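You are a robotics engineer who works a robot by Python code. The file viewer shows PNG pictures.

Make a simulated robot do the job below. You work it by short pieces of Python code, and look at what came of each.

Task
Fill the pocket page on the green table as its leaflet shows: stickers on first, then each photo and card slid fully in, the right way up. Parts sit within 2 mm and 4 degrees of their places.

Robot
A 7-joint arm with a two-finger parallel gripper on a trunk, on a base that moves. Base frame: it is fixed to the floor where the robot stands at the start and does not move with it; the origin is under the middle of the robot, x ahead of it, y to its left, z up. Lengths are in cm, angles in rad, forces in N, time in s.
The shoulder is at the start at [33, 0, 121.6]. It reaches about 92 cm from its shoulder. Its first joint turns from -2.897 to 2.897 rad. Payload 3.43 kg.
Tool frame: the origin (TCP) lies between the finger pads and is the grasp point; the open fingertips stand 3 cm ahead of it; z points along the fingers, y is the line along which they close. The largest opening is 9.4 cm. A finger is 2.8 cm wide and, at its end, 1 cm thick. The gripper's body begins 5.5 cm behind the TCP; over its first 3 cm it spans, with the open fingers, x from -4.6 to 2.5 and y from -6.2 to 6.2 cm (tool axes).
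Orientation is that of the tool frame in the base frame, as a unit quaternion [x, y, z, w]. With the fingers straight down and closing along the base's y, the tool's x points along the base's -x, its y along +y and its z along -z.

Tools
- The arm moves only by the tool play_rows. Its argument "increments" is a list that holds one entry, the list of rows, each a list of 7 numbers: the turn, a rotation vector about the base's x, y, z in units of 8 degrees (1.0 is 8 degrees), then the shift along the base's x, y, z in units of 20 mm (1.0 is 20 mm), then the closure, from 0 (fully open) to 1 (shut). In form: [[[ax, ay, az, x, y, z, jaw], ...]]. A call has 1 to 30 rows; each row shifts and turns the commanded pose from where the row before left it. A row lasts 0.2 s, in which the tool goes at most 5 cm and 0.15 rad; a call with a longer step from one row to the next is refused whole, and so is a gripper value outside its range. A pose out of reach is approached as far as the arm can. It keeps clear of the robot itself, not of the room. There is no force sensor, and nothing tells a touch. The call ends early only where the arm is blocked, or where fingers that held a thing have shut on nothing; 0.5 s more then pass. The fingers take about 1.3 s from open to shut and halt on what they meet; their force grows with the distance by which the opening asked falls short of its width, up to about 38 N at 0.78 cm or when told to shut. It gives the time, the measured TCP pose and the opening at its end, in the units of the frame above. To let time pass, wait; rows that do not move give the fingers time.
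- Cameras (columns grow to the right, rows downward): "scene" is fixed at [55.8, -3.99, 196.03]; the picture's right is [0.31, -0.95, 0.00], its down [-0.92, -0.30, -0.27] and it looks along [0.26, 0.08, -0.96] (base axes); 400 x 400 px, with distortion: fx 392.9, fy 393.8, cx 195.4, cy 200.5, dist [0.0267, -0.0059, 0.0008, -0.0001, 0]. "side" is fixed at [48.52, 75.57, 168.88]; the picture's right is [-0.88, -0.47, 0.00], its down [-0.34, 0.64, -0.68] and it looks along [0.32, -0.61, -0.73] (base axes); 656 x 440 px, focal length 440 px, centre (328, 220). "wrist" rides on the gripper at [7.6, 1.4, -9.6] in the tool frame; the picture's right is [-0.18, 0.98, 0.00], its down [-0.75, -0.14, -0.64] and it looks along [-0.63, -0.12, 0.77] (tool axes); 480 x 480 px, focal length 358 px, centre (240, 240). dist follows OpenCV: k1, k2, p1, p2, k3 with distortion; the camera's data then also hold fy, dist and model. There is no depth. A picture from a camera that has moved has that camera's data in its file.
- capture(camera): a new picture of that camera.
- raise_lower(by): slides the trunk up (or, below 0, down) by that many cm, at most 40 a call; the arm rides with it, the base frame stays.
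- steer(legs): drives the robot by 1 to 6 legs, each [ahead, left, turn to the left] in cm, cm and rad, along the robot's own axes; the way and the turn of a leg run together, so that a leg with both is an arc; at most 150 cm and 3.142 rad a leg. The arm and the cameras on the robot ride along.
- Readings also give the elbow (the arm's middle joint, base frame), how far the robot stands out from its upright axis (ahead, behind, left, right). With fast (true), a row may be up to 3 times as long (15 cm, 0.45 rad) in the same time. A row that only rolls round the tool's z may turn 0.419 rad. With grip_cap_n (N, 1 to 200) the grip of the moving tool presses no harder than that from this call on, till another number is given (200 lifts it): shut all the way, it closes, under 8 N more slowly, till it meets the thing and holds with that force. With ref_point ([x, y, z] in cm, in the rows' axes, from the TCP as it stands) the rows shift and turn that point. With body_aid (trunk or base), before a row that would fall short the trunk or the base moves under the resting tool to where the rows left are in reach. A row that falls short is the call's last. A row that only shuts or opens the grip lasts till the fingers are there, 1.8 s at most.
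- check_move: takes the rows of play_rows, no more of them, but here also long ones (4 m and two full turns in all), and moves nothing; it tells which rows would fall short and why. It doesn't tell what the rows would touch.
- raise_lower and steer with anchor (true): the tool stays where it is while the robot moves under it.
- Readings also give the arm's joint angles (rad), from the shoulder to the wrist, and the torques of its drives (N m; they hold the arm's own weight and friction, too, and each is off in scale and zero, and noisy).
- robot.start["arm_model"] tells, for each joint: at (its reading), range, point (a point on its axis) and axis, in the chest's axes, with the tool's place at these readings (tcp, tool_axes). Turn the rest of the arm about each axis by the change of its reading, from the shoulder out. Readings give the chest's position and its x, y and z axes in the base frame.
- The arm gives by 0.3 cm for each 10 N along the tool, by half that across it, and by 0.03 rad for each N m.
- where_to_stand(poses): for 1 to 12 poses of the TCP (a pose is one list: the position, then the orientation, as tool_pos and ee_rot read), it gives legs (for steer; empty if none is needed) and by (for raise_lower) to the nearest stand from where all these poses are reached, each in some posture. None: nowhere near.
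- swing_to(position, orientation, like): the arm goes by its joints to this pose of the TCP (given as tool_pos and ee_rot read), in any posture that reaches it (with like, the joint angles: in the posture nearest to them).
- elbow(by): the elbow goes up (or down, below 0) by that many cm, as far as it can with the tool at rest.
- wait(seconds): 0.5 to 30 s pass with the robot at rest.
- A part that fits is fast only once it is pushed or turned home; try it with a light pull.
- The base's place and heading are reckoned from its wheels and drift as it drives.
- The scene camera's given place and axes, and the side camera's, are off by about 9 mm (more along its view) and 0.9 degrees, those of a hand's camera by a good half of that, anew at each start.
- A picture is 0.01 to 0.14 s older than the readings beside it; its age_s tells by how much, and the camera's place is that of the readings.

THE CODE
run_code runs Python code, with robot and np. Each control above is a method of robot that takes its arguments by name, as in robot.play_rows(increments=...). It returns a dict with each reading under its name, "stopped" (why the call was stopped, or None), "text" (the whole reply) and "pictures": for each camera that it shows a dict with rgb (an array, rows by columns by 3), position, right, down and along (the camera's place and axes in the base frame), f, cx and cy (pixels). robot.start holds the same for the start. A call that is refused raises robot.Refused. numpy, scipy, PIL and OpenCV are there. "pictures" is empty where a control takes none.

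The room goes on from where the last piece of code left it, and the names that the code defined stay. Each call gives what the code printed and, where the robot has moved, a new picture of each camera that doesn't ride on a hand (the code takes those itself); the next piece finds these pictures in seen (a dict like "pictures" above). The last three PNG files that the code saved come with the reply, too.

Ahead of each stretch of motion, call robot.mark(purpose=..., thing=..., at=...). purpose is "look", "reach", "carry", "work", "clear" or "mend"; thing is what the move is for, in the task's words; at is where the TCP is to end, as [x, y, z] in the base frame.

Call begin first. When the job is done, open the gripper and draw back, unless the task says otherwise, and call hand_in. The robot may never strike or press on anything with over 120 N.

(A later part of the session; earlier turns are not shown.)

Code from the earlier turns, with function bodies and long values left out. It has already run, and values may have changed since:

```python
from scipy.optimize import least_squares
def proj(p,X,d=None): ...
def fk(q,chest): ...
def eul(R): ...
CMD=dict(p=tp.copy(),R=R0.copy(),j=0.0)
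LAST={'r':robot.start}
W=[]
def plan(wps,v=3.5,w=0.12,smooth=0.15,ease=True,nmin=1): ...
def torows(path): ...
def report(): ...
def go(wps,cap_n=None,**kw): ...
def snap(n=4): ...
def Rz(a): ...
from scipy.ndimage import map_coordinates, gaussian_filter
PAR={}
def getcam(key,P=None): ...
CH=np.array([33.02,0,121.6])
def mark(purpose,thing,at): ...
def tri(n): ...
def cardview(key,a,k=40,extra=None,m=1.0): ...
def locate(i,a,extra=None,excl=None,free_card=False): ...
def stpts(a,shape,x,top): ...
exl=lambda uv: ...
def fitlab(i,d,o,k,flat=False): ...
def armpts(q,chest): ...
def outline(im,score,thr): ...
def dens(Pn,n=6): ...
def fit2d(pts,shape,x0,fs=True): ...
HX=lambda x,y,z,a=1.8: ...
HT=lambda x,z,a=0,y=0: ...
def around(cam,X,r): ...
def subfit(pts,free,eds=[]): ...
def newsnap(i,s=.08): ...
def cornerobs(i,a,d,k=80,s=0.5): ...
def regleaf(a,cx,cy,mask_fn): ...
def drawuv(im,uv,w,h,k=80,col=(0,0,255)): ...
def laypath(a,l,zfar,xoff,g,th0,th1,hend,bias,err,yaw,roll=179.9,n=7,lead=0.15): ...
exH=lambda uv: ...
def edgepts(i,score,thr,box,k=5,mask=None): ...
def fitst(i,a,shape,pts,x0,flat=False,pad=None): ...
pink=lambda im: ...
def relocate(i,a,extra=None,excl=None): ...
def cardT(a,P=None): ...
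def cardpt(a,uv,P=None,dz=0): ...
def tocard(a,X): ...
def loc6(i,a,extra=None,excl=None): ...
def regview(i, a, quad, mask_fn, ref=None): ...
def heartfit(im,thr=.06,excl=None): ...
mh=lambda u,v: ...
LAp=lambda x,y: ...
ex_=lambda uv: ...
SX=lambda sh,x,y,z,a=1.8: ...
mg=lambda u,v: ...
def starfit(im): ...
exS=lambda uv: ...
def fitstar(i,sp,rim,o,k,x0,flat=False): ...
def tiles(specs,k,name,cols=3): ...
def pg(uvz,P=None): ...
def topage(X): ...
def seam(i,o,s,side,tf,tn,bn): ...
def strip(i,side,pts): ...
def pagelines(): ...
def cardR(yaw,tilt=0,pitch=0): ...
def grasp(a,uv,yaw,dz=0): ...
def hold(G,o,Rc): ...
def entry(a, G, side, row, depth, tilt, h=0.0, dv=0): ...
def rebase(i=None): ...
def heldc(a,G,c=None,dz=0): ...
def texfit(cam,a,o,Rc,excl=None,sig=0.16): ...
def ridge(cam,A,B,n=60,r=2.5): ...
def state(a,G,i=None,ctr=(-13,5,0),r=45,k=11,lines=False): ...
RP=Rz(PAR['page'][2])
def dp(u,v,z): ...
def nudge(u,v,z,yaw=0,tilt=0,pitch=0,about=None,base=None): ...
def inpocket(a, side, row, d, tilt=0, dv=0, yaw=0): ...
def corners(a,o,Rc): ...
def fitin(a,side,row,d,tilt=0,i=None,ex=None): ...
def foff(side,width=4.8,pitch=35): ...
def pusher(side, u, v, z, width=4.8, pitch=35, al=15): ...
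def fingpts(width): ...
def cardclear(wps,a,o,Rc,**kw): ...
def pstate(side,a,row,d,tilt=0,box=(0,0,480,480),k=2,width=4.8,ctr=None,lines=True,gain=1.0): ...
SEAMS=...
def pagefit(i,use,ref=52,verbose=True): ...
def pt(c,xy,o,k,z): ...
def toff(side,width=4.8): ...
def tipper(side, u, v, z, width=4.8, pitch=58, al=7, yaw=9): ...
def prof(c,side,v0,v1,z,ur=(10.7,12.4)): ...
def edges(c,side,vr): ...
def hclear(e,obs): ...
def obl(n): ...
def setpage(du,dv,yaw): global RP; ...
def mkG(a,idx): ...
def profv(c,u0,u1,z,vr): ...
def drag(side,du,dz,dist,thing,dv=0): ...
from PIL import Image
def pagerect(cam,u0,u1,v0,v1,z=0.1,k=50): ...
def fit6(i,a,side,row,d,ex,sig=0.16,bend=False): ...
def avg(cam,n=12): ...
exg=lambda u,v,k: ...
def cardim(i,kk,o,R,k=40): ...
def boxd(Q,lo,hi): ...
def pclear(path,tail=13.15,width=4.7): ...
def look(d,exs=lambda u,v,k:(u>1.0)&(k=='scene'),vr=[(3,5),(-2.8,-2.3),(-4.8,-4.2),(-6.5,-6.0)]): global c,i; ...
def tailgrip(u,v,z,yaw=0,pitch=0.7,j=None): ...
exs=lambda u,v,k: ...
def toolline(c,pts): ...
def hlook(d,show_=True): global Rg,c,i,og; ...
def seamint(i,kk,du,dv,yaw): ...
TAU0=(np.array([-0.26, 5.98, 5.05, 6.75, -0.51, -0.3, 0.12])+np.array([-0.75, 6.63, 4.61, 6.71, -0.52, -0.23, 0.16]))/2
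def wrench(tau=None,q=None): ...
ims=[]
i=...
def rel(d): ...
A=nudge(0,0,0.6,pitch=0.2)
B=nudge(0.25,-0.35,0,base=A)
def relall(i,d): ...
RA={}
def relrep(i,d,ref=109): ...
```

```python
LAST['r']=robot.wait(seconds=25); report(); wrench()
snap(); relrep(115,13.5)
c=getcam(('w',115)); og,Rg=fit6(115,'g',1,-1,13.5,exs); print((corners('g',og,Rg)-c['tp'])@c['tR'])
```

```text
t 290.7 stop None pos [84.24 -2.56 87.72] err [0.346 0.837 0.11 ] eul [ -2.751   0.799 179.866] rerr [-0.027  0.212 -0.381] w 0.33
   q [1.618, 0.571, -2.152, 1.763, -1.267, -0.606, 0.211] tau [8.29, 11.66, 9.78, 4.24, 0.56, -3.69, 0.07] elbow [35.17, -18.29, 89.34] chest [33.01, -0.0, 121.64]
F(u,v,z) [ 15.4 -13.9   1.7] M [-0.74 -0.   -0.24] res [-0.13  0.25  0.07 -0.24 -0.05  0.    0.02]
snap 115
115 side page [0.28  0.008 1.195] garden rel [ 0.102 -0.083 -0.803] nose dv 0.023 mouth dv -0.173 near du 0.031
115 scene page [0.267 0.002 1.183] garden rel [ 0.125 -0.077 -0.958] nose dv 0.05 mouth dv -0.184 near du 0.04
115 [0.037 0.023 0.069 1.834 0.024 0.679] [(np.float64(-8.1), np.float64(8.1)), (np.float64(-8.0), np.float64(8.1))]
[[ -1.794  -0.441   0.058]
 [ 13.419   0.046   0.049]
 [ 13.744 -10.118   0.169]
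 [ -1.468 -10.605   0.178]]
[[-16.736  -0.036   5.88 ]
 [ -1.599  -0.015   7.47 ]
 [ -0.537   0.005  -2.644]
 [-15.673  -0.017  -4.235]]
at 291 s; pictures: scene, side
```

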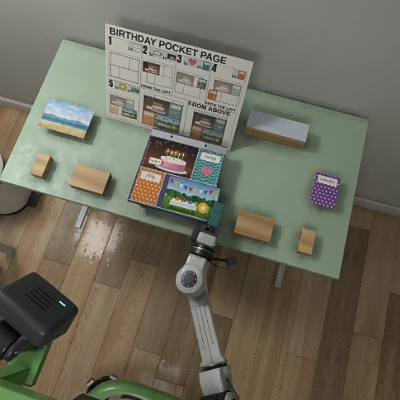

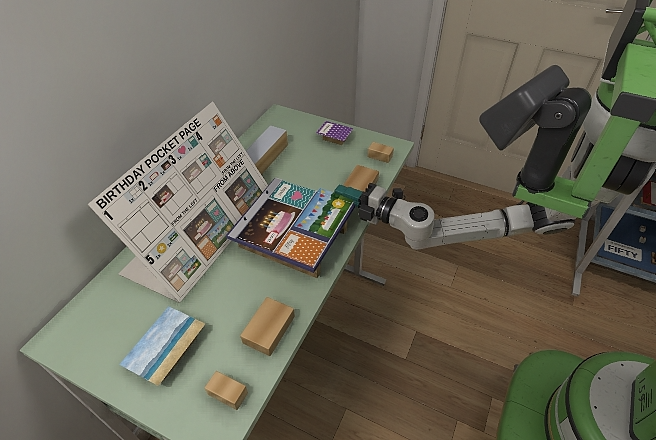

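```python
c=getcam(('w',115)); print(topage(c['tp']),eul(RP.T@c['tR']),topage(CMD['p']),eul(RP.T@CMD['R']))
A=nudge(0.3,0.2,0,yaw=-1.4,base=(c['tp'],c['tR'],1.0))
A=(np.r_[A[0][:2],CMD['p'][2]],A[1],1.0)
mark('mend','garden photo',A[0])
go([A],v=0.12); wrench()
def creep(d=13.5):
    global c,i,og,Rg
    snap(); i=len(W)-1; relrep(i,d); c=getcam(('w',i))
    print('tcp',topage(c['tp']),eul(RP.T@c['tR']),'cmd',topage(CMD['p']),eul(RP.T@CMD['R']))
    og,Rg=fit6(i,'g',1,-1,d,exs); print((corners('g',og,Rg)-c['tp'])@c['tR'])
creep()
LAST['r']=robot.wait(seconds=25); report(); wrench(); creep()
```

```text
[[14.471 -7.52   0.139]] [ -4.163   0.779 179.872] [[15.213 -7.832  0.064]] [ -3.809   0.588 179.902]
t 292.4 stop None pos [84.23 -2.56 87.72] err [-0.165  0.382  0.11 ] eul [  -3.151    0.864 -179.852] rerr [0.281 0.068 0.968] w 0.36
   q [1.627, 0.552, -2.15, 1.761, -1.265, -0.604, 0.195] tau [3.63, 7.58, 8.55, 4.96, 0.32, -2.01, 0.01] elbow [35.15, -18.18, 89.31] chest [33.0, -0.08, 121.62]
F(u,v,z) [6.2 3.4 0.9] M [-0.59 -0.07 -0.64] res [-0.43  0.86  0.06 -0.18 -0.04 -0.    0.02]
snap 116
116 side page [0.268 0.02  1.198] garden rel [ 0.105 -0.083 -0.801] nose dv 0.023 mouth dv -0.172 near du 0.034
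116 scene page [0.251 0.013 1.172] garden rel [ 0.128 -0.077 -0.97 ] nose dv 0.051 mouth dv -0.186 near du 0.041
tcp [[14.385 -7.487  0.176]] [  -4.644    0.831 -179.871] cmd [[14.771 -7.32   0.064]] [ -5.563   0.779 179.872]
116 [0.023 0.031 0.074 1.821 0.055 0.694] [(np.float64(-8.1), np.float64(8.1)), (np.float64(-8.0), np.float64(8.1))]
[[ -1.806  -0.431   0.066]
 [ 13.407   0.052   0.048]
 [ 13.73  -10.112   0.171]
 [ -1.483 -10.595   0.189]]
[[-16.709   0.065   5.723]
 [ -1.585   0.024   7.436]
 [ -0.44    0.045  -2.669]
 [-15.563   0.086  -4.383]]
t 317.4 stop None pos [84.24 -2.58 87.72] err [-0.155  0.362  0.11 ] eul [  -3.609    0.864 -179.855] rerr [0.278 0.067 0.51 ] w 0.36
   q [1.628, 0.548, -2.152, 1.761, -1.264, -0.609, 0.192] tau [2.61, 7.44, 8.47, 4.68, 0.23, -1.77, 0.04] elbow [35.13, -17.89, 88.99] chest [33.01, -0.07, 121.62]
F(u,v,z) [ 5.1  7.1 -0.3] M [-0.19 -0.08 -0.66] res [-0.15  0.48  0.03 -0.06 -0.02  0.01  0.01]
snap 117
117 side page [0.249 0.011 1.198] garden rel [ 0.116 -0.071 -0.796] nose dv 0.035 mouth dv -0.16 near du 0.045
117 scene page [0.252 0.009 1.189] garden rel [ 0.132 -0.069 -0.967] nose dv 0.059 mouth dv -0.177 near du 0.046
tcp [[14.425 -7.492  0.136]] [  -5.023    0.83  -179.867] cmd [[14.771 -7.32   0.064]] [ -5.563   0.779 179.872]
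117 [ 0.028  0.041  0.059  1.826 -0.01   0.678] [(np.float64(-8.1), np.float64(8.1)), (np.float64(-8.0), np.float64(8.1))]
[[ -1.801  -0.422   0.044]
 [ 13.411   0.063   0.044]
 [ 13.735 -10.101   0.164]
 [ -1.477 -10.586   0.164]]
[[-16.783   0.049   5.623]
 [ -1.671  -0.012   7.438]
 [ -0.459   0.011  -2.66 ]
 [-15.57    0.072  -4.474]]
at 317 s; pictures: scene, side
```

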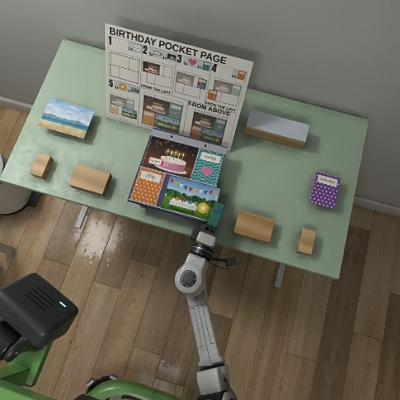

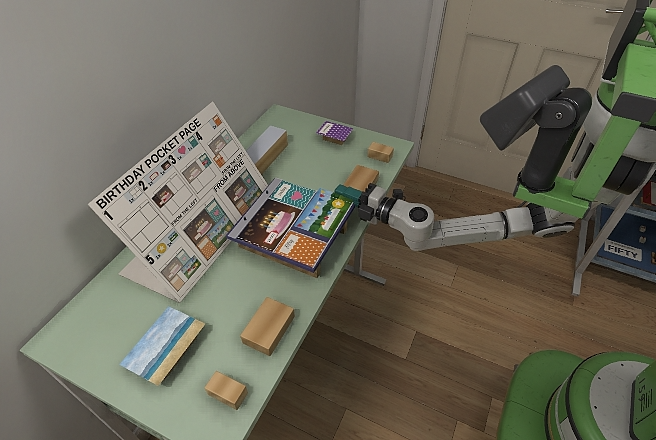

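```python
def relq(i,d,ref=109):
    for j,dj in ((ref,13.95),(i,d)):
        if j not in RA: RA[j]=relall(j,dj)
    o=[]
    for k in (0,1):
        A=[];b=[]
        for a in 'oct':
            p=RA[ref][a][k]; dd=RA[i][a][k]-p; A+=[[1,0,-p[1]/57.3],[0,1,p[0]/57.3],[0,0,0.06]]; b+=[dd[0],dd[1],dd[2]*.06]
        x=np.linalg.lstsq(np.array(A),np.array(b),rcond=None)[0]; p=RA[ref]['g'][k]; dd=RA[i]['g'][k]-p-[x[0]-p[1]*x[2]/57.3,x[1]+p[0]*x[2]/57.3,x[2]]
        o.append(np.r_[x,dd[2],dd[1]-7.6*dd[2]/57.3,dd[1]+6.4*dd[2]/57.3,dd[0]+5.1*dd[2]/57.3])
    return np.mean(o,0)
def cycle(du,dv,yaw,T=25,d=13.45):
    global c,i,og,Rg
    A=nudge(du,dv,0,yaw=yaw); mark('mend','garden photo',A[0])
    r=robot.play_rows(increments=[torows(plan([A],v=0.1,w=0.003))],grip_cap_n=40); CMD.update(p=A[0],R=A[1])
    if r['stopped']: print(r['text']); LAST['r']=r; return False
    LAST['r']=robot.wait(seconds=T); wrench()
    snap(); i=len(W)-1; c=getcam(('w',i)); x=relq(i,d)
    print('t',LAST['r']['time'],'w',W[i]['w'],'page',x[:3],'rel yaw, nose, mouth, du',x[3:],'err',(topage(c['tp'])-topage(CMD['p']))[0],(eul(c['tR'])-eul(CMD['R']))[0].round(2))
    og,Rg=fit6(i,'g',1,-1,d,exs); T_=(corners('g',og,Rg)-c['tp'])@c['tR']; print(T_[1:3])
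    Z=topage(corners('g',og,Rg))[:,2]
    return abs(x[6])<0.25 and Z[3]>0.11
for k,(du,yw) in enumerate([(0.15,-0.35),(0,-0.45),(0,-0.45)]):
    if not cycle(du,0,yw): break
```

```text
F(u,v,z) [6.2 4.2 0.9] M [-0.44 -0.01 -0.52] res [-0.3   0.64  0.04 -0.14 -0.03 -0.    0.01]
snap 118
t 343.2 w 0.36 page [0.254 0.009 1.211] rel yaw, nose, mouth, du [-0.9    0.054 -0.166  0.054] err [-0.42  -0.169  0.086] 0.68
118 [-0.005  0.05   0.057  1.867 -0.013  0.612] [(np.float64(-8.1), np.float64(8.0)), (np.float64(-8.1), np.float64(8.1))]
[[ -1.787  -0.419   0.047]
 [ 13.425   0.077   0.048]
 [ 13.756 -10.087   0.157]
 [ -1.456 -10.583   0.156]]
[[-1.763  0.005  7.437]
 [-0.506  0.03  -2.655]]
F(u,v,z) [ 4.6  4.6 -0.1] M [-0.26 -0.07 -0.94] res [-0.27  0.77  0.03 -0.08 -0.02  0.01  0.01]
snap 119
t 369.1 w 0.36 page [0.25  0.011 1.193] rel yaw, nose, mouth, du [-0.881  0.058 -0.157  0.066] err [-0.388 -0.183  0.019] 0.87
119 [ 0.001  0.056  0.055  1.847 -0.024  0.602] [(np.float64(-8.1), np.float64(8.0)), (np.float64(-8.1), np.float64(8.1))]
[[ -1.78   -0.41    0.045]
 [ 13.432   0.08    0.049]
 [ 13.759 -10.084   0.156]
 [ -1.453 -10.574   0.152]]
[[-1.822 -0.065  7.443]
 [-0.524 -0.035 -2.644]]
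F(u,v,z) [5.9 3.7 0.7] M [-0.33 -0.02 -0.65] res [-0.41  0.85  0.03 -0.09 -0.02 -0.01  0.01]
snap 120
t 395.3 w 0.3 page [0.25  0.01  1.184] rel yaw, nose, mouth, du [-0.905  0.066 -0.155  0.08 ] err [-0.358 -0.185  0.032] 0.4
120 [ 0.014  0.058  0.057  1.814 -0.048  0.608] [(np.float64(-8.1), np.float64(8.0)), (np.float64(-8.1), np.float64(8.1))]
[[ -1.764  -0.403   0.042]
 [ 13.448   0.079   0.053]
 [ 13.77  -10.086   0.161]
 [ -1.442 -10.568   0.15 ]]
[[-1.956 -0.052  7.411]
 [-0.5   -0.03  -2.654]]
at 395 s; pictures: scene, side
```

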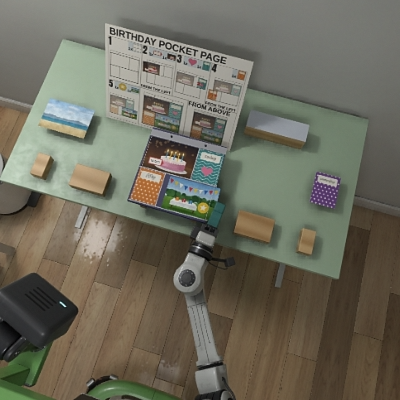

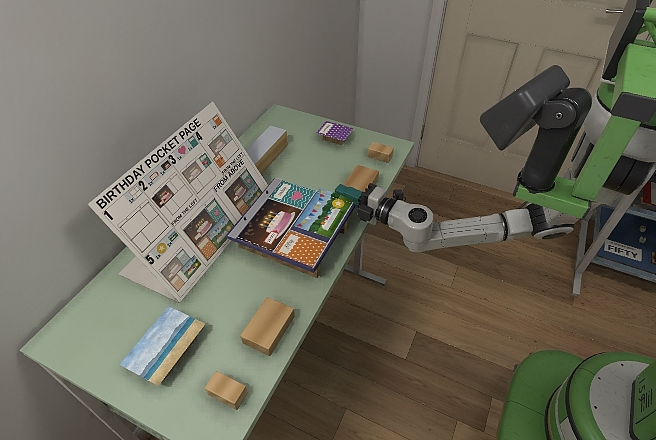

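```python
import time
t0=time.time()
ok=cycle(0.45,-0.53,-0.15,T=20,d=13.4); print(ok, time.time()-t0)
Image.fromarray(np.vstack([pagerect(getcam((kk,i)),-6,20,-13,1,0.1,40) for kk in ('side','scene')])).save('b.png')
```

```text
F(u,v,z) [12.6 -7.5 -1.8] M [-0.39 -0.06 -0.63] res [-0.42  0.84  0.04 -0.11 -0.02 -0.01  0.01]
snap 121
t 417.1 w 0.3 page [0.256 0.004 1.121] rel yaw, nose, mouth, du [-1.084  0.063 -0.202  0.116] err [-0.809  0.234  0.038] 0.16
121 [ 0.013  0.015  0.068  1.499 -0.182  0.892] [(np.float64(-8.1), np.float64(8.1)), (np.float64(-8.0), np.float64(8.1))]
[[ -1.688  -0.404   0.011]
 [ 13.526  -0.006   0.057]
 [ 13.792 -10.171   0.215]
 [ -1.423 -10.57    0.17 ]]
[[-1.93  -0.074  7.433]
 [-0.462 -0.066 -2.63 ]]
True 69.67470717430115
at 417 s; pictures: scene, side, b.png
```

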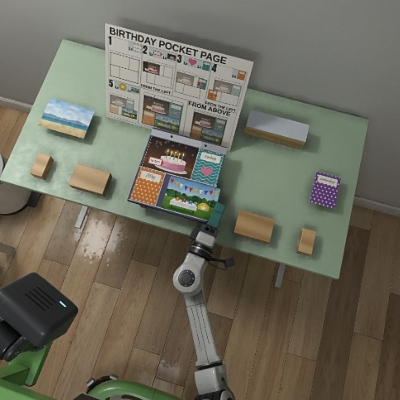

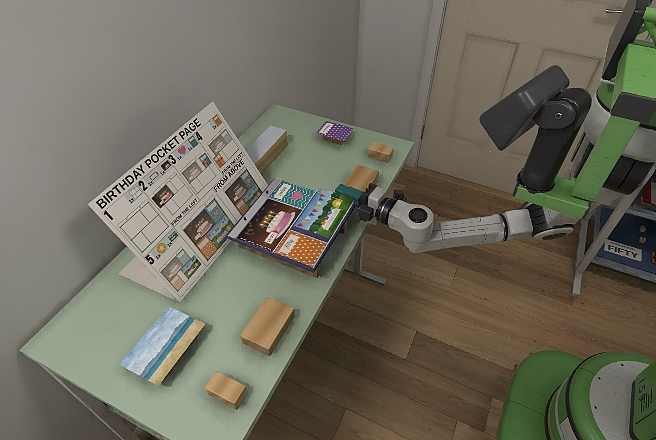

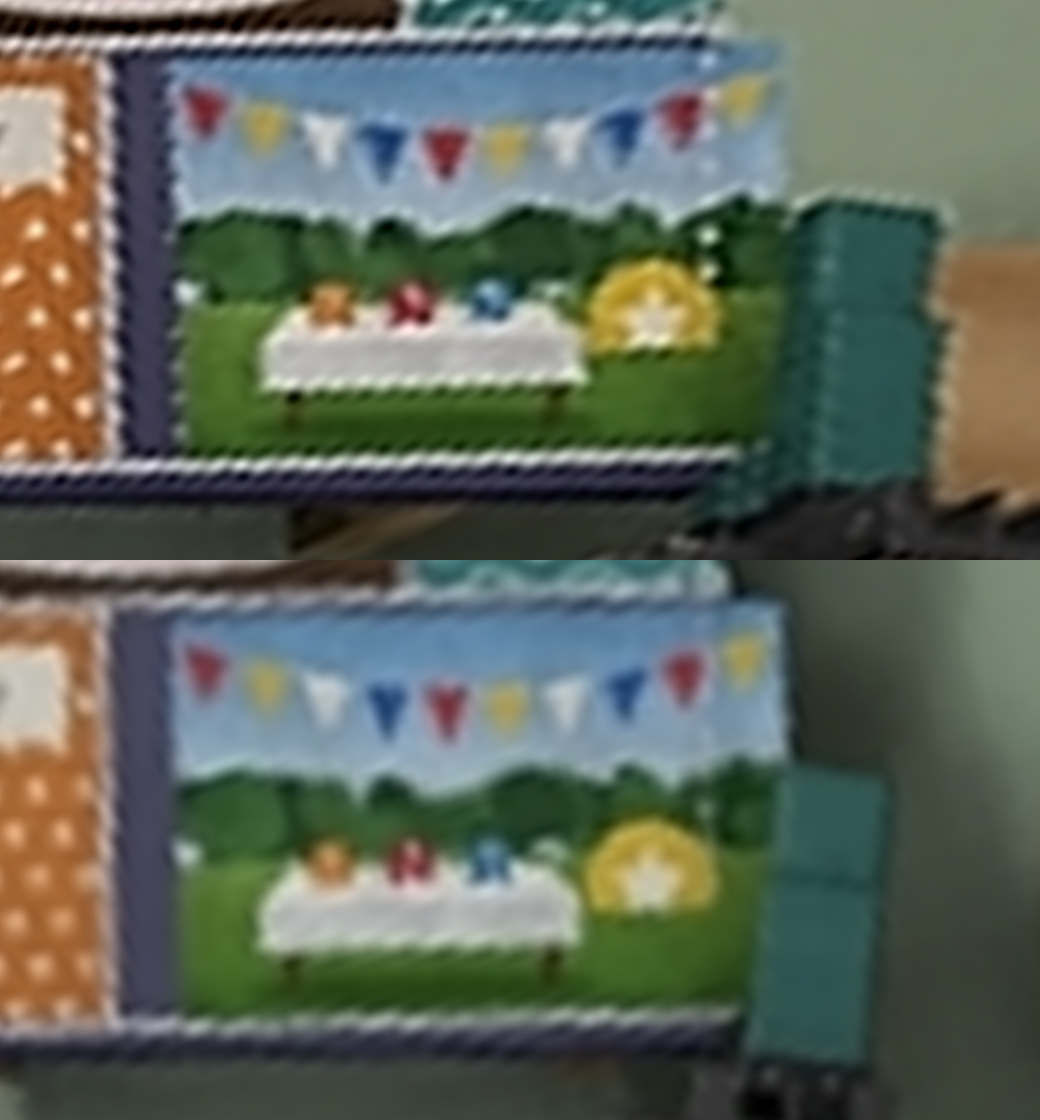

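```python
for k,(du,dv,yw) in enumerate([(-0.15,0.45,-0.6),(0,0,-0.4),(0,0,-0.4)]):
    ok=cycle(du,dv,yw,T=25,d=13.38)
    if not ok: break
Image.fromarray(np.vstack([pagerect(getcam((kk,i)),-6,20,-13,1,0.1,40) for kk in ('side','scene')])).save('b.png')
```

```text
F(u,v,z) [ 6.8  6.9 -0.2] M [-0.08 -0.1  -0.8 ] res [-0.27  0.73  0.01 -0.01 -0.    0.01  0.01]
snap 122
t 443.7 w 0.3 page [0.269 0.008 1.25 ] rel yaw, nose, mouth, du [-1.119  0.076 -0.198  0.129] err [-0.621 -0.144  0.033] 0.82
122 [ 0.036  0.043  0.058  1.63  -0.     0.601] [(np.float64(-8.1), np.float64(8.1)), (np.float64(-8.1), np.float64(8.1))]
[[ -1.657  -0.393   0.051]
 [ 13.557   0.04    0.048]
 [ 13.846 -10.126   0.155]
 [ -1.368 -10.559   0.157]]
[[-1.927 -0.063  7.409]
 [-0.446 -0.023 -2.653]]
F(u,v,z) [ 7.8  1.4 -0. ] M [-0.39 -0.04 -0.55] res [-0.31  0.66  0.03 -0.11 -0.02 -0.    0.01]
snap 123
t 469.7 w 0.3 page [0.257 0.005 1.197] rel yaw, nose, mouth, du [-1.118  0.079 -0.194  0.148] err [-0.581 -0.144  0.049] 0.72
123 [ 0.038  0.038  0.06   1.573 -0.084  0.744] [(np.float64(-8.1), np.float64(8.1)), (np.float64(-8.1), np.float64(8.1))]
[[ -1.65   -0.391   0.03 ]
 [ 13.564   0.027   0.049]
 [ 13.844 -10.138   0.181]
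 [ -1.371 -10.556   0.162]]
[[-2.022 -0.058  7.375]
 [-0.463 -0.026 -2.675]]
F(u,v,z) [6.2 6.3 0.8] M [-0.46 -0.03 -0.91] res [-0.38  0.92  0.03 -0.12 -0.03  0.    0.02]
snap 124
t 495.6 w 0.3 page [0.26  0.007 1.213] rel yaw, nose, mouth, du [-1.164  0.091 -0.194  0.157] err [-0.486 -0.152  0.068] 0.77
124 [0.053 0.048 0.058 1.558 0.02  0.567] [(np.float64(-8.1), np.float64(8.1)), (np.float64(-8.1), np.float64(8.1))]
[[ -1.633  -0.379   0.056]
 [ 13.581   0.035   0.049]
 [ 13.858 -10.131   0.149]
 [ -1.357 -10.545   0.157]]
[[-2.147 -0.025  7.369]
 [-0.53   0.019 -2.672]]
at 496 s; pictures: scene, side, b.png
```

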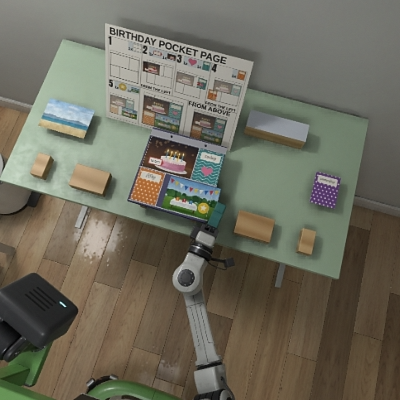

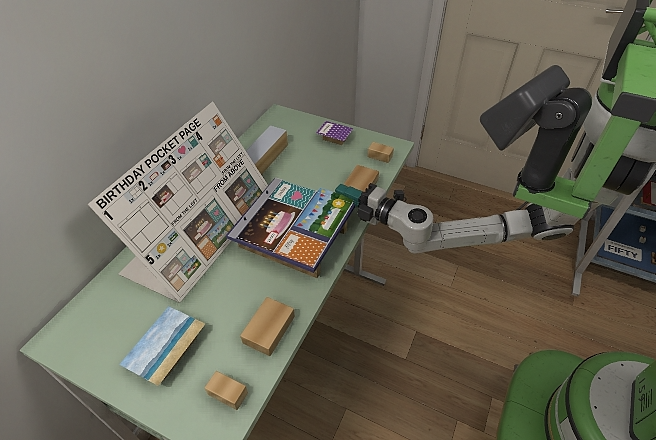

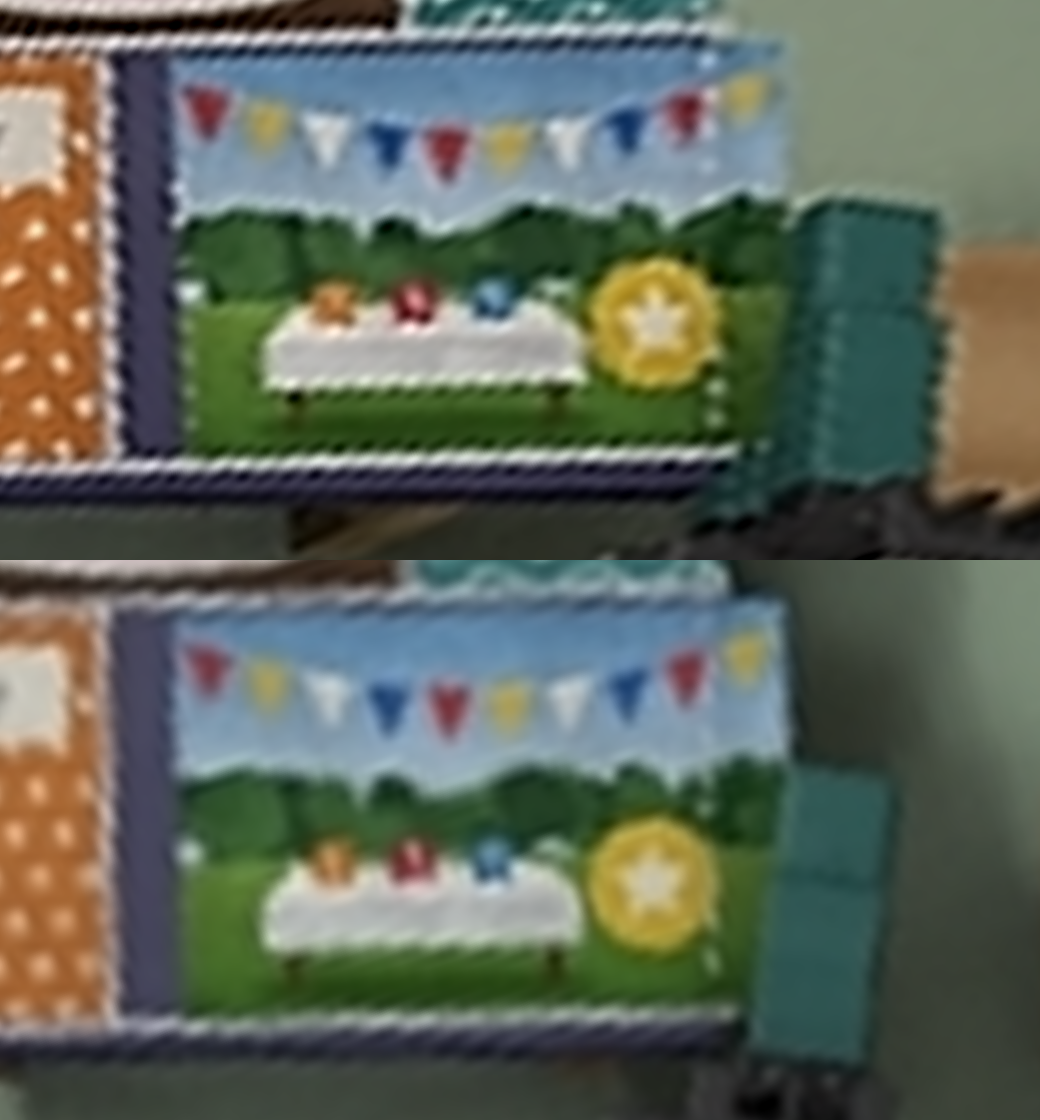

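```python
for k,(du,dv,yw) in enumerate([(0.03,0.02,-0.4),(0.03,0,-0.4),(0.03,0,-0.4)]):
    ok=cycle(du,dv,yw,T=28,d=13.35)
    if not ok: break
Image.fromarray(np.vstack([pagerect(getcam((kk,i)),-6,20,-13,1,0.1,40) for kk in ('side','scene')])).save('b.png')
```

```text
F(u,v,z) [ 6.6  3.8 -0.7] M [-0.07 -0.04 -0.74] res [-0.4   0.87  0.    0.    0.   -0.    0.01]
snap 125
t 524.5 w 0.3 page [0.261 0.008 1.21 ] rel yaw, nose, mouth, du [-1.173  0.1   -0.187  0.171] err [-0.525 -0.209  0.037] 0.89
125 [0.036 0.053 0.065 1.557 0.027 0.581] [(np.float64(-8.1), np.float64(8.0)), (np.float64(-8.1), np.float64(8.1))]
[[ -1.621  -0.373   0.064]
 [ 13.594   0.04    0.054]
 [ 13.87  -10.125   0.157]
 [ -1.344 -10.539   0.167]]
[[-2.168 -0.056  7.403]
 [-0.501 -0.024 -2.63 ]]
F(u,v,z) [6.8 5.2 0.3] M [-0.18 -0.04 -0.47] res [-0.46  0.82  0.01 -0.03 -0.   -0.01  0.01]
snap 126
t 553.7 w 0.32 page [0.258 0.007 1.19 ] rel yaw, nose, mouth, du [-1.17   0.108 -0.178  0.185] err [-0.555 -0.173  0.053] 0.49
126 [0.044 0.059 0.069 1.549 0.052 0.611] [(np.float64(-8.1), np.float64(8.0)), (np.float64(-8.1), np.float64(8.1))]
[[ -1.612  -0.367   0.068]
 [ 13.603   0.045   0.052]
 [ 13.878 -10.121   0.161]
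 [ -1.337 -10.532   0.177]]
[[-2.257 -0.048  7.342]
 [-0.452 -0.007 -2.667]]
F(u,v,z) [-2.5  0.1  1.4] M [-0.45 -0.01 -0.37] res [-0.48  0.82  0.03 -0.12 -0.02 -0.02  0.01]
snap 127
t 582.6 w 0.32 page [0.066 0.043 0.45 ] rel yaw, nose, mouth, du [-1.022  0.339  0.089  1.036] err [-0.008 -0.093  0.066] 0.03
127 [ 0.642  0.279  0.065  0.981 -0.189  0.668] [(np.float64(-8.1), np.float64(8.0)), (np.float64(-8.1), np.float64(8.1))]
[[ -0.965  -0.07    0.026]
 [ 14.253   0.19    0.075]
 [ 14.427  -9.977   0.194]
 [ -0.791 -10.238   0.145]]
[[-2.305 -0.056  7.383]
 [-0.449 -0.029 -2.616]]
at 583 s; pictures: scene, side, b.png
```

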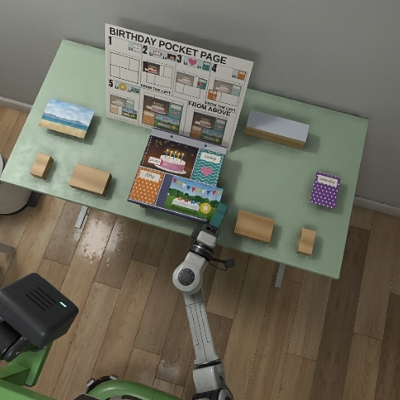

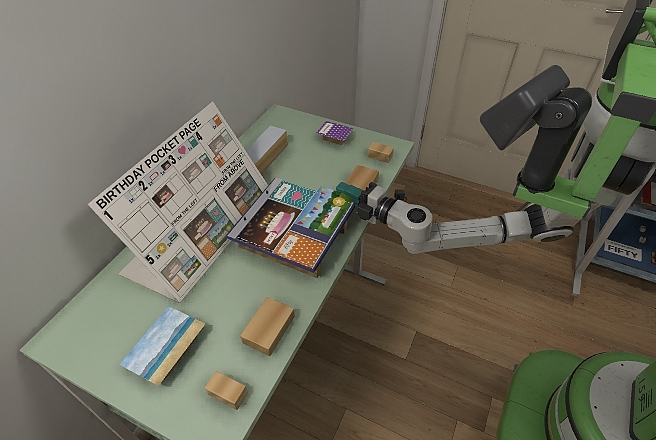

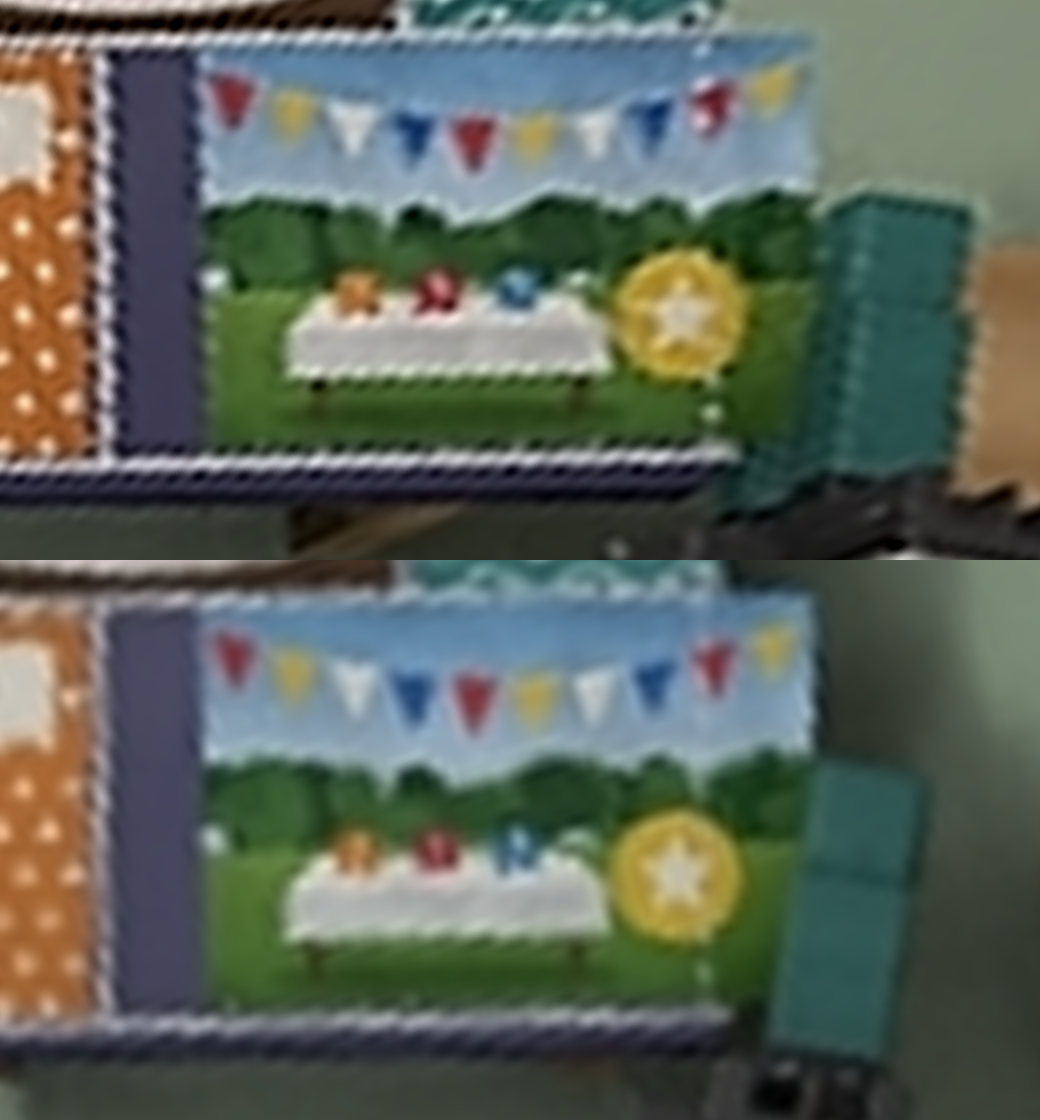

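```python
c=getcam(('w',127)); og,Rg=fit6(127,'g',1,-1,12.7,exs)
G2=((og-c['tp'])@c['tR'],c['tR'].T@Rg)
P109=np.array([-0.127+0.096,-0.017-0.007,-0.43+0.063])
def pagenow(i,d):
    setpage(-0.127,-0.017,-0.43); x=relq(i,d); pp=P109+x[:3]; setpage(*pp); print('page',pp); return pp
pagenow(127,13.35)
print(topage(corners('g',og,Rg)),topage(c['tp']),eul(RP.T@c['tR']),topage(CMD['p']),eul(RP.T@CMD['R']))
A=nudge(-0.3,-0.22,-0.04,yaw=-0.4,pitch=-0.7,about=pg((11.8,-7.5,0.1))[0])
print(topage(A[0]),eul(RP.T@A[1]))
mark('mend','garden photo',A[0])
go([A],v=0.12,w=0.005,cap_n=22); wrench()
def glook(d):
    global c,i,og,Rg
    snap(); i=len(W)-1; pagenow(i,d); c=getcam(('w',i))
    print('tcp',topage(c['tp']),eul(RP.T@c['tR']),'cmd',topage(CMD['p']),eul(RP.T@CMD['R']),W[i]['w'])
    fitin('g',1,-1,d,0,i,ex=exs)
    og,Rg=fit6(i,'g',1,-1,d,exs)
    Image.fromarray(np.vstack([pagerect(getcam((kk,i)),-6,20,-13,1,0.1,40) for kk in ('side','scene')])).save('b.png')
glook(13.3); print((corners('g',og,Rg)-c['tp'])@c['tR'])
```

```text
127 [-0.016  0.269  0.087  0.938 -0.339  0.664] [(np.float64(-8.1), np.float64(8.1)), (np.float64(-8.1), np.float64(8.1))]
[[ -0.969  -0.075   0.028]
 [ 14.249   0.175   0.117]
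 [ 14.415  -9.993   0.235]
 [ -0.803 -10.243   0.146]]
page [0.035 0.019 0.083]
[[ -1.131  -0.102   0.028]
 [ 14.088   0.012   0.117]
 [ 14.163 -10.157   0.235]
 [ -1.056 -10.271   0.146]] [[15.074 -7.645  0.13 ]] [-10.046   0.8   179.806] [[15.083 -7.552  0.064]] [-10.076   0.779 179.872]
[[14.783 -7.795  0.023]] [-10.475   0.089 179.995]
t 583.7 stop None pos [84.1  -3.35 87.62] err [ 0.004 -0.158  0.051] eul [  -8.718    0.237 -179.903] rerr [ 0.123  0.131 -0.196] w 0.36
   q [1.635, 0.508, -2.154, 1.754, -1.269, -0.693, 0.159] tau [-0.44, 4.81, 4.57, 7.29, -0.58, -0.11, 0.08] elbow [35.13, -16.44, 88.46] chest [32.97, 0.06, 121.63]
F(u,v,z) [-1.5  1.   1.2] M [-0.3   0.01 -0.23] res [-0.67  0.97  0.04 -0.07 -0.   -0.03  0.01]
snap 128
page [-0.069 -0.01  -0.125]
tcp [[15.034 -7.738  0.053]] [ -10.42     0.259 -179.903] cmd [[14.914 -7.712  0.023]] [-10.268   0.089 179.995] 0.36
side depth 13.005 dv 0.15 yaw 0.33 rms 15.4
scene depth 12.998 dv 0.149 yaw 0.29 rms 9.2
128 [ 0.302  0.145  0.011  0.165 -0.237  0.066] [(np.float64(-8.1), np.float64(8.0)), (np.float64(-8.1), np.float64(8.1))]
[[ -1.184  -0.094   0.019]
 [ 14.036  -0.05    0.082]
 [ 14.065 -10.22    0.093]
 [ -1.155 -10.264   0.03 ]]
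[[-17.333   0.043   4.585]
 [ -2.373  -0.058   7.381]
 [ -0.504  -0.028  -2.616]
 [-15.465   0.073  -5.412]]
at 584 s; pictures: scene, side, b.png
```

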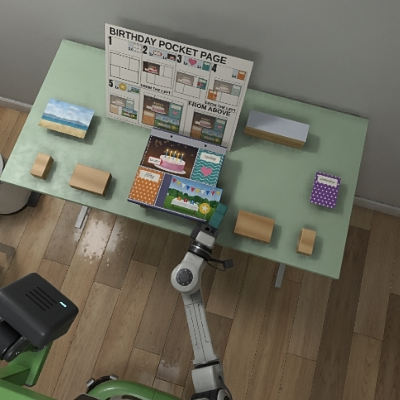

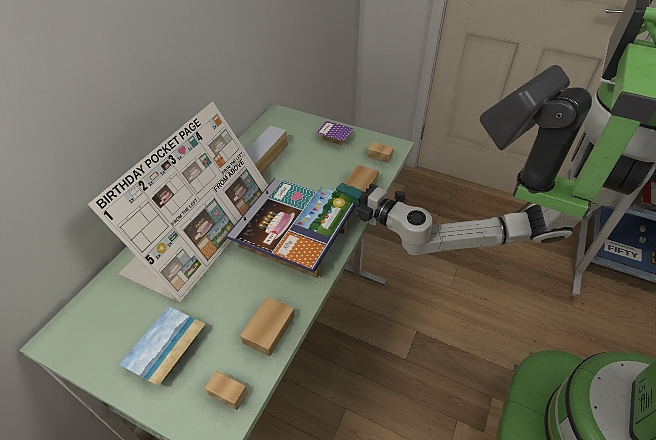

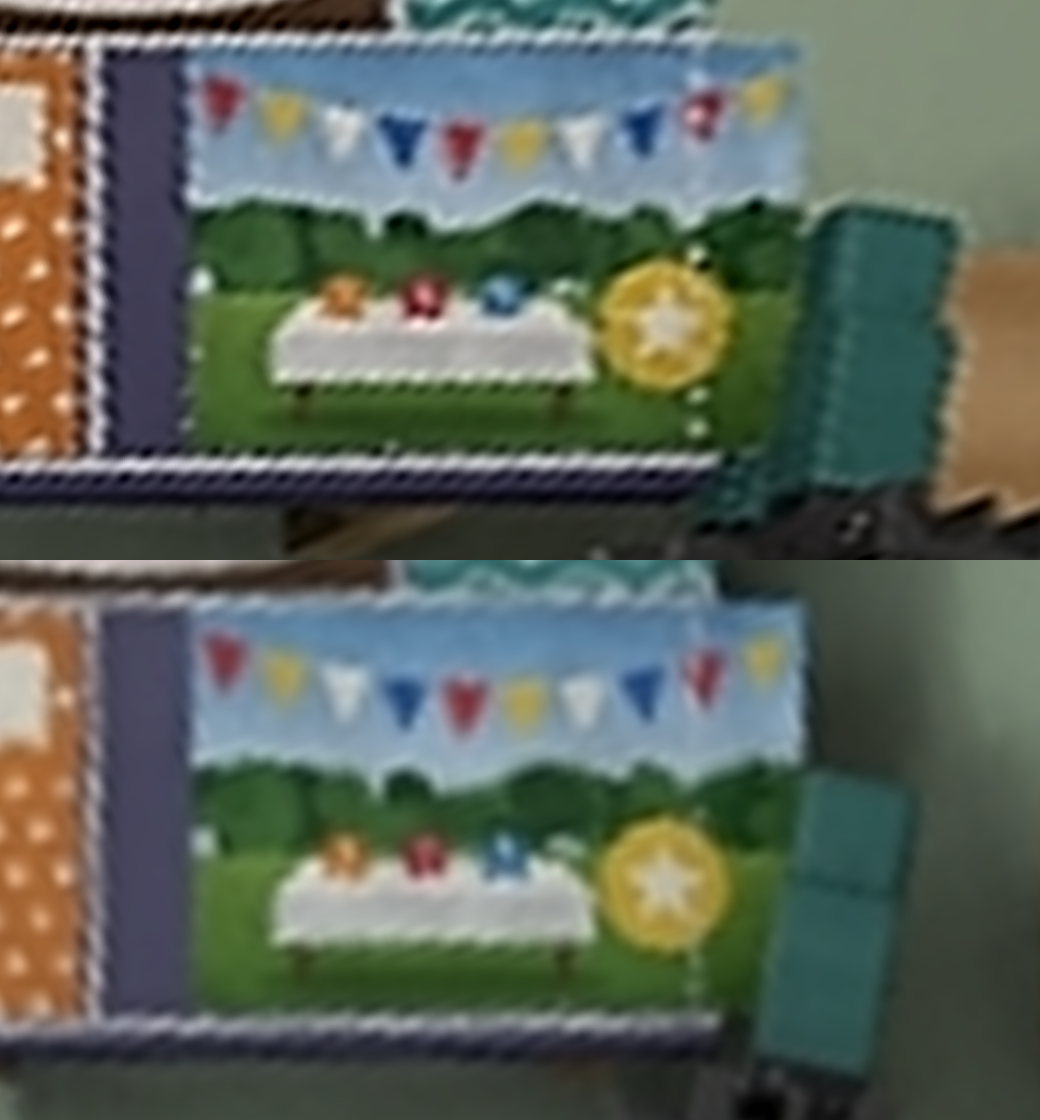

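```python
for j in (109,120,126,127,128):
    print(j,*[(a,(RA[j][a]-RA[109][a]).mean(0).round(3)) for a in 'oct'])
print(SEAMS)
Image.fromarray(np.hstack([pagerect(getcam((kk,128)),-13,15,-12,14,0.1,27) for kk in ('side','scene')])).save('a.png')
sv=PAR['page'].copy(); setpage(*P109)
Image.fromarray(np.hstack([pagerect(getcam((kk,109)),-13,15,-12,14,0.1,27) for kk in ('side','scene')])).save('b.png')
setpage(-0.069,-0.01,-0.125)
```

```text
109 ('o', array([0., 0., 0.])) ('c', array([0., 0., 0.])) ('t', array([0., 0., 0.]))
120 ('o', array([ 0.371, -0.142,  1.069])) ('c', array([ 0.143, -0.07 ,  1.174])) ('t', array([0.128, 0.167, 1.134]))
126 ('o', array([ 0.38 , -0.146,  1.024])) ('c', array([ 0.151, -0.073,  1.178])) ('t', array([0.134, 0.166, 1.13 ]))
127 ('o', array([ 0.038, -0.048,  0.506])) ('c', array([-0.002, -0.001,  0.445])) ('t', array([0.12 , 0.149, 0.883]))
128 ('o', array([-0.086, -0.049,  0.417])) ('c', array([-0.086, -0.014,  0.137])) ('t', array([0.037, 0.09 , 0.831]))
{'midL': ((-10.5, 0), (-4.6, 0)), 'midC': ((-3, 0), (3, 0)), 'midR': ((4.6, 0), (10.5, 0)), 'nearL': ((-10.5, -10.6), (-4.6, -10.6)), 'nearC': ((-3, -10.6), (3, -10.6)), 'nearR': ((4, -10.6), (10.3, -10.6)), 'divF': ((3.81, 1), (3.81, 9.5)), 'divN': ((-3.81, -1), (-3.81, -9.5))}
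at 584 s; pictures: a.png, b.png
```

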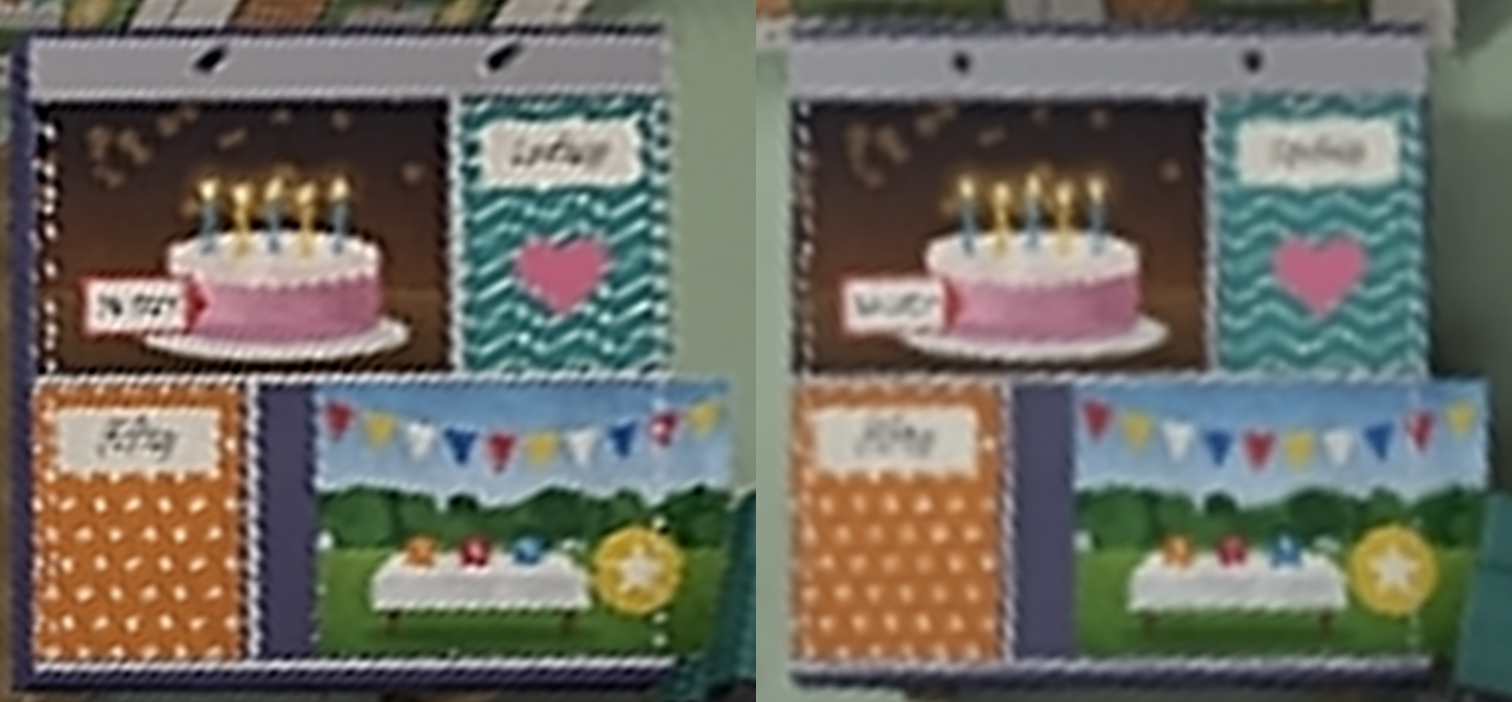

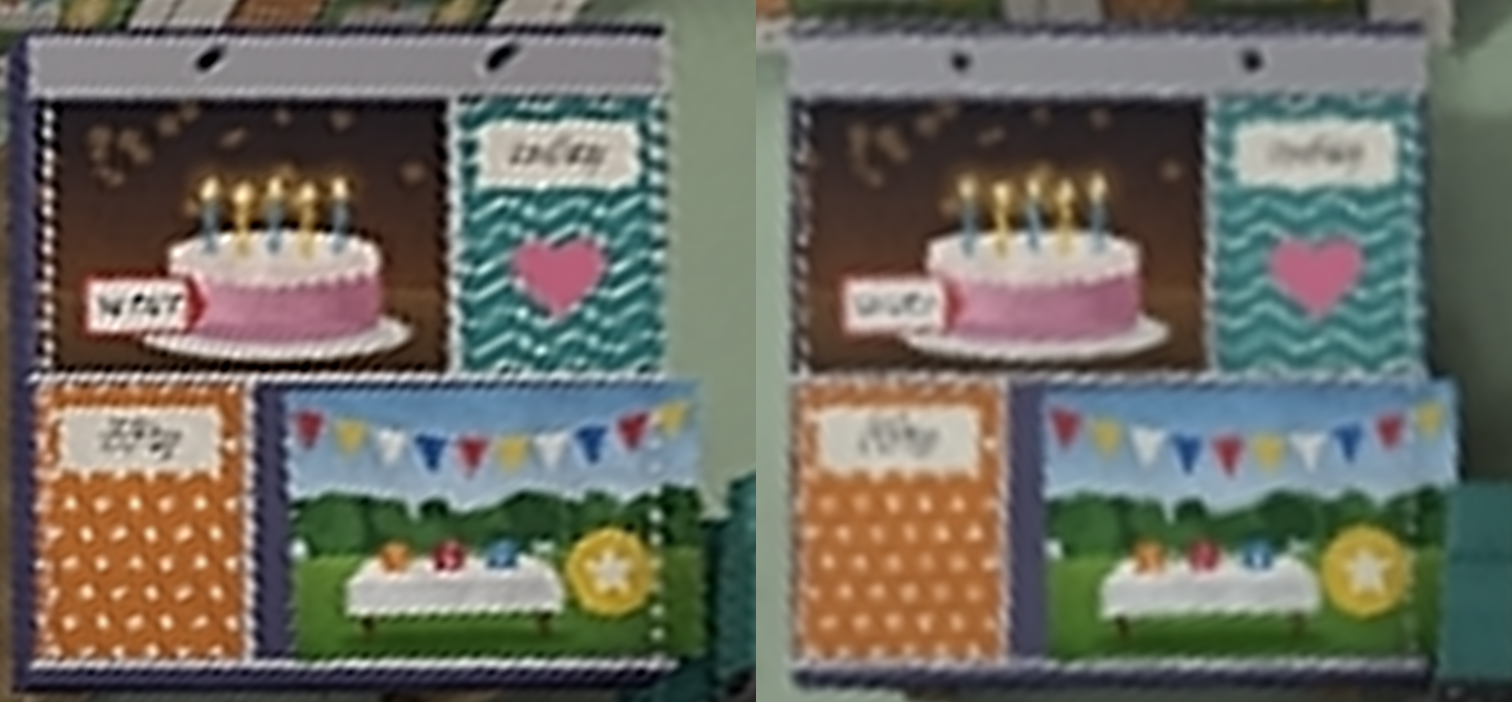

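```python
def pagealign(i,ref,Pref,regs,x0=(0,0,0),sig=0.5):
    sv=PAR['page'].copy(); out=[]
    for kk in ('side','scene'):
        c0=getcam((kk,ref)); c1=getcam((kk,i)); g0=gaussian_filter(c0['rgb'].astype(float),(sig,sig,0)); g1=gaussian_filter(c1['rgb'].astype(float),(sig,sig,0))
        def samp(g,cam,Q):
            q=proj(cam,pg(Q)); return np.stack([map_coordinates(g[...,k],[q[:,1]-.5,q[:,0]-.5],order=3,prefilter=False) for k in range(3)],1)
        Qs=[]
        for (u0,u1,v0,v1,z,ax) in regs:
            U,V=np.meshgrid(np.arange(u0,u1,0.04),np.arange(v0,v1,0.04)); Qs.append((np.c_[U.ravel(),V.ravel(),np.full(U.size,z)],U.shape,ax))
        def red(I,sh,ax):
            I=I.reshape(*sh,3); n=max(1,sh[ax]//75); return np.concatenate([a.mean(ax).ravel()*np.sqrt(a.shape[ax]/75) for a in np.array_split(I,n,ax)])
        setpage(*Pref); R0=np.concatenate([red(samp(g0,c0,Q),sh,ax) for Q,sh,ax in Qs])
        def f(x):
            setpage(*(x-1)); return np.concatenate([red(samp(g1,c1,Q),sh,ax) for Q,sh,ax in Qs])-R0
        s=least_squares(f,np.array(x0)+1.0,diff_step=.005,x_scale=[.1,.1,.5]); out.append(s.x-1); print(i,kk,(s.x-1).round(3),'rms',np.std(s.fun).round(2))
    PAR['page']=sv; globals()['RP']=Rz(sv[2]); return np.mean(out,0)
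REG=[(-11,10,-11.0,-10.65,0.2,1),(-3.75,-3.2,-9.6,-1,0.2,0),(-11,-7,12.45,12.9,0.05,1),(-3.5,3.5,12.45,12.9,0.05,1),(7.5,11,12.45,12.9,0.05,1),(-11.85,-11.4,11.2,12.3,0.05,0),(11.4,11.8,11.2,12.3,0.05,0)]
for j,x0 in ((104,(-0.075,0,-0.37)),(106,(-0.127,-0.017,-0.43)),(126,(0.23,0,0.8)),(127,(0.05,0,0.1)),(128,(0,0,0))):
    pagealign(j,109,P109,REG,x0)
```

```text
104 side [-0.059 -0.014 -0.377] rms 2.76
104 scene [-0.076 -0.015 -0.401] rms 2.48
106 side [-0.127 -0.02  -0.474] rms 1.54
106 scene [-0.128 -0.015 -0.441] rms 1.56
126 side [ 0.237 -0.014  0.819] rms 2.89
126 scene [ 0.234 -0.014  0.719] rms 2.38
127 side [0.174 0.007 0.519] rms 3.96
127 scene [0.097 0.003 0.367] rms 4.49
128 side [ 0.058 -0.037  0.209] rms 3.34
128 scene [-0.007 -0.038  0.153] rms 3.35
at 584 s; pictures: none, as the robot has not moved
```

```python
setpage(0.025,-0.038,0.18); rebase()
print(topage(corners('g',og,Rg)))
A=nudge(-0.75,-0.1,0.0,yaw=0.1,pitch=-0.15,about=pg((11.8,-7.5,0.1))[0])
mark('work','garden photo',A[0])
go([A],v=0.15); wrench()
PP=np.array([0.025,-0.038,0.18])
def glook(d,ex=None):
    global c,i,og,Rg,PP
    ex=ex or exs
    snap(); i=len(W)-1; PP=pagealign(i,109,P109,REG if d<14.3 else [REG[0]]+REG[2:],PP); setpage(*PP); c=getcam(('w',i))
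    print('tcp',topage(c['tp']),eul(RP.T@c['tR']),'cmd',topage(CMD['p']),eul(RP.T@CMD['R']),W[i]['w'],'tip',topage(c['tp']+c['tR']@toff(1,W[i]['w'])))
    fitin('g',1,-1,d,0,i,ex=ex)
    og,Rg=fit6(i,'g',1,-1,d,ex)
    print('o'); fitin('o',-1,-1,7.8,0,i); print('c'); fitin('c',-1,1,15.45,0,i); print('t'); fitin('t',1,1,7.8,0,i)
    Image.fromarray(np.vstack([pagerect(getcam((kk,i)),-6,20,-13,1,0.1,40) for kk in ('side','scene')])).save('b.png')
glook(13.85)
```

```text
[[ -1.278  -0.059   0.019]
 [ 13.942  -0.096   0.082]
 [ 13.917 -10.266   0.093]
 [ -1.303 -10.229   0.03 ]]
t 585.4 stop None pos [84.03 -2.39 87.56] err [ 0.078  0.177 -0.039] eul [  -8.543    0.176 -179.956] rerr [-0.07   0.075  0.032] w 0.36
   q [1.628, 0.496, -2.162, 1.758, -1.269, -0.709, 0.147] tau [-0.27, 4.31, 4.61, 6.86, -0.75, -0.19, 0.05] elbow [35.05, -16.03, 87.74] chest [32.97, 0.06, 121.63]
F(u,v,z) [-2.   2.2  0.1] M [ 0.11 -0.11 -0.43] res [-0.91  1.35  0.04  0.08  0.03 -0.04  0.01]
snap 129
129 side [ 0.05  -0.036  0.209] rms 2.71
129 scene [-0.009 -0.035  0.17 ] rms 3.11
tcp [[14.005 -7.839  0.063]] [ -10.7      0.231 -179.875] cmd [[14.153 -7.889  0.052]] [ -10.634    0.112 -179.875] 0.36 tip [[13.208 -4.644  0.284]]
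side depth 13.967 dv 0.041 yaw -0.05 rms 15.2
scene depth 13.964 dv 0.044 yaw -0.21 rms 9.2
129 [-0.124  0.042  0.01  -0.189 -0.392  0.191] [(np.float64(-8.1), np.float64(8.0)), (np.float64(-8.1), np.float64(8.1))]
[[ -2.128  -0.151  -0.014]
 [ 13.091  -0.201   0.09 ]
 [ 13.058 -10.371   0.124]
 [ -2.162 -10.321   0.02 ]]
o
side depth 7.682 dv 0.057 yaw 0.1 rms 15.3
scene depth 7.71 dv 0.059 yaw 0.11 rms 6.1
c
side depth 15.399 dv -0.064 yaw -0.17 rms 13.9
scene depth 15.445 dv -0.045 yaw -0.15 rms 7.7
t
side depth 7.803 dv 0.015 yaw 1.22 rms 23.1
scene depth 7.768 dv 0.029 yaw 1.13 rms 8.3
at 585 s; pictures: scene, side, b.png
```

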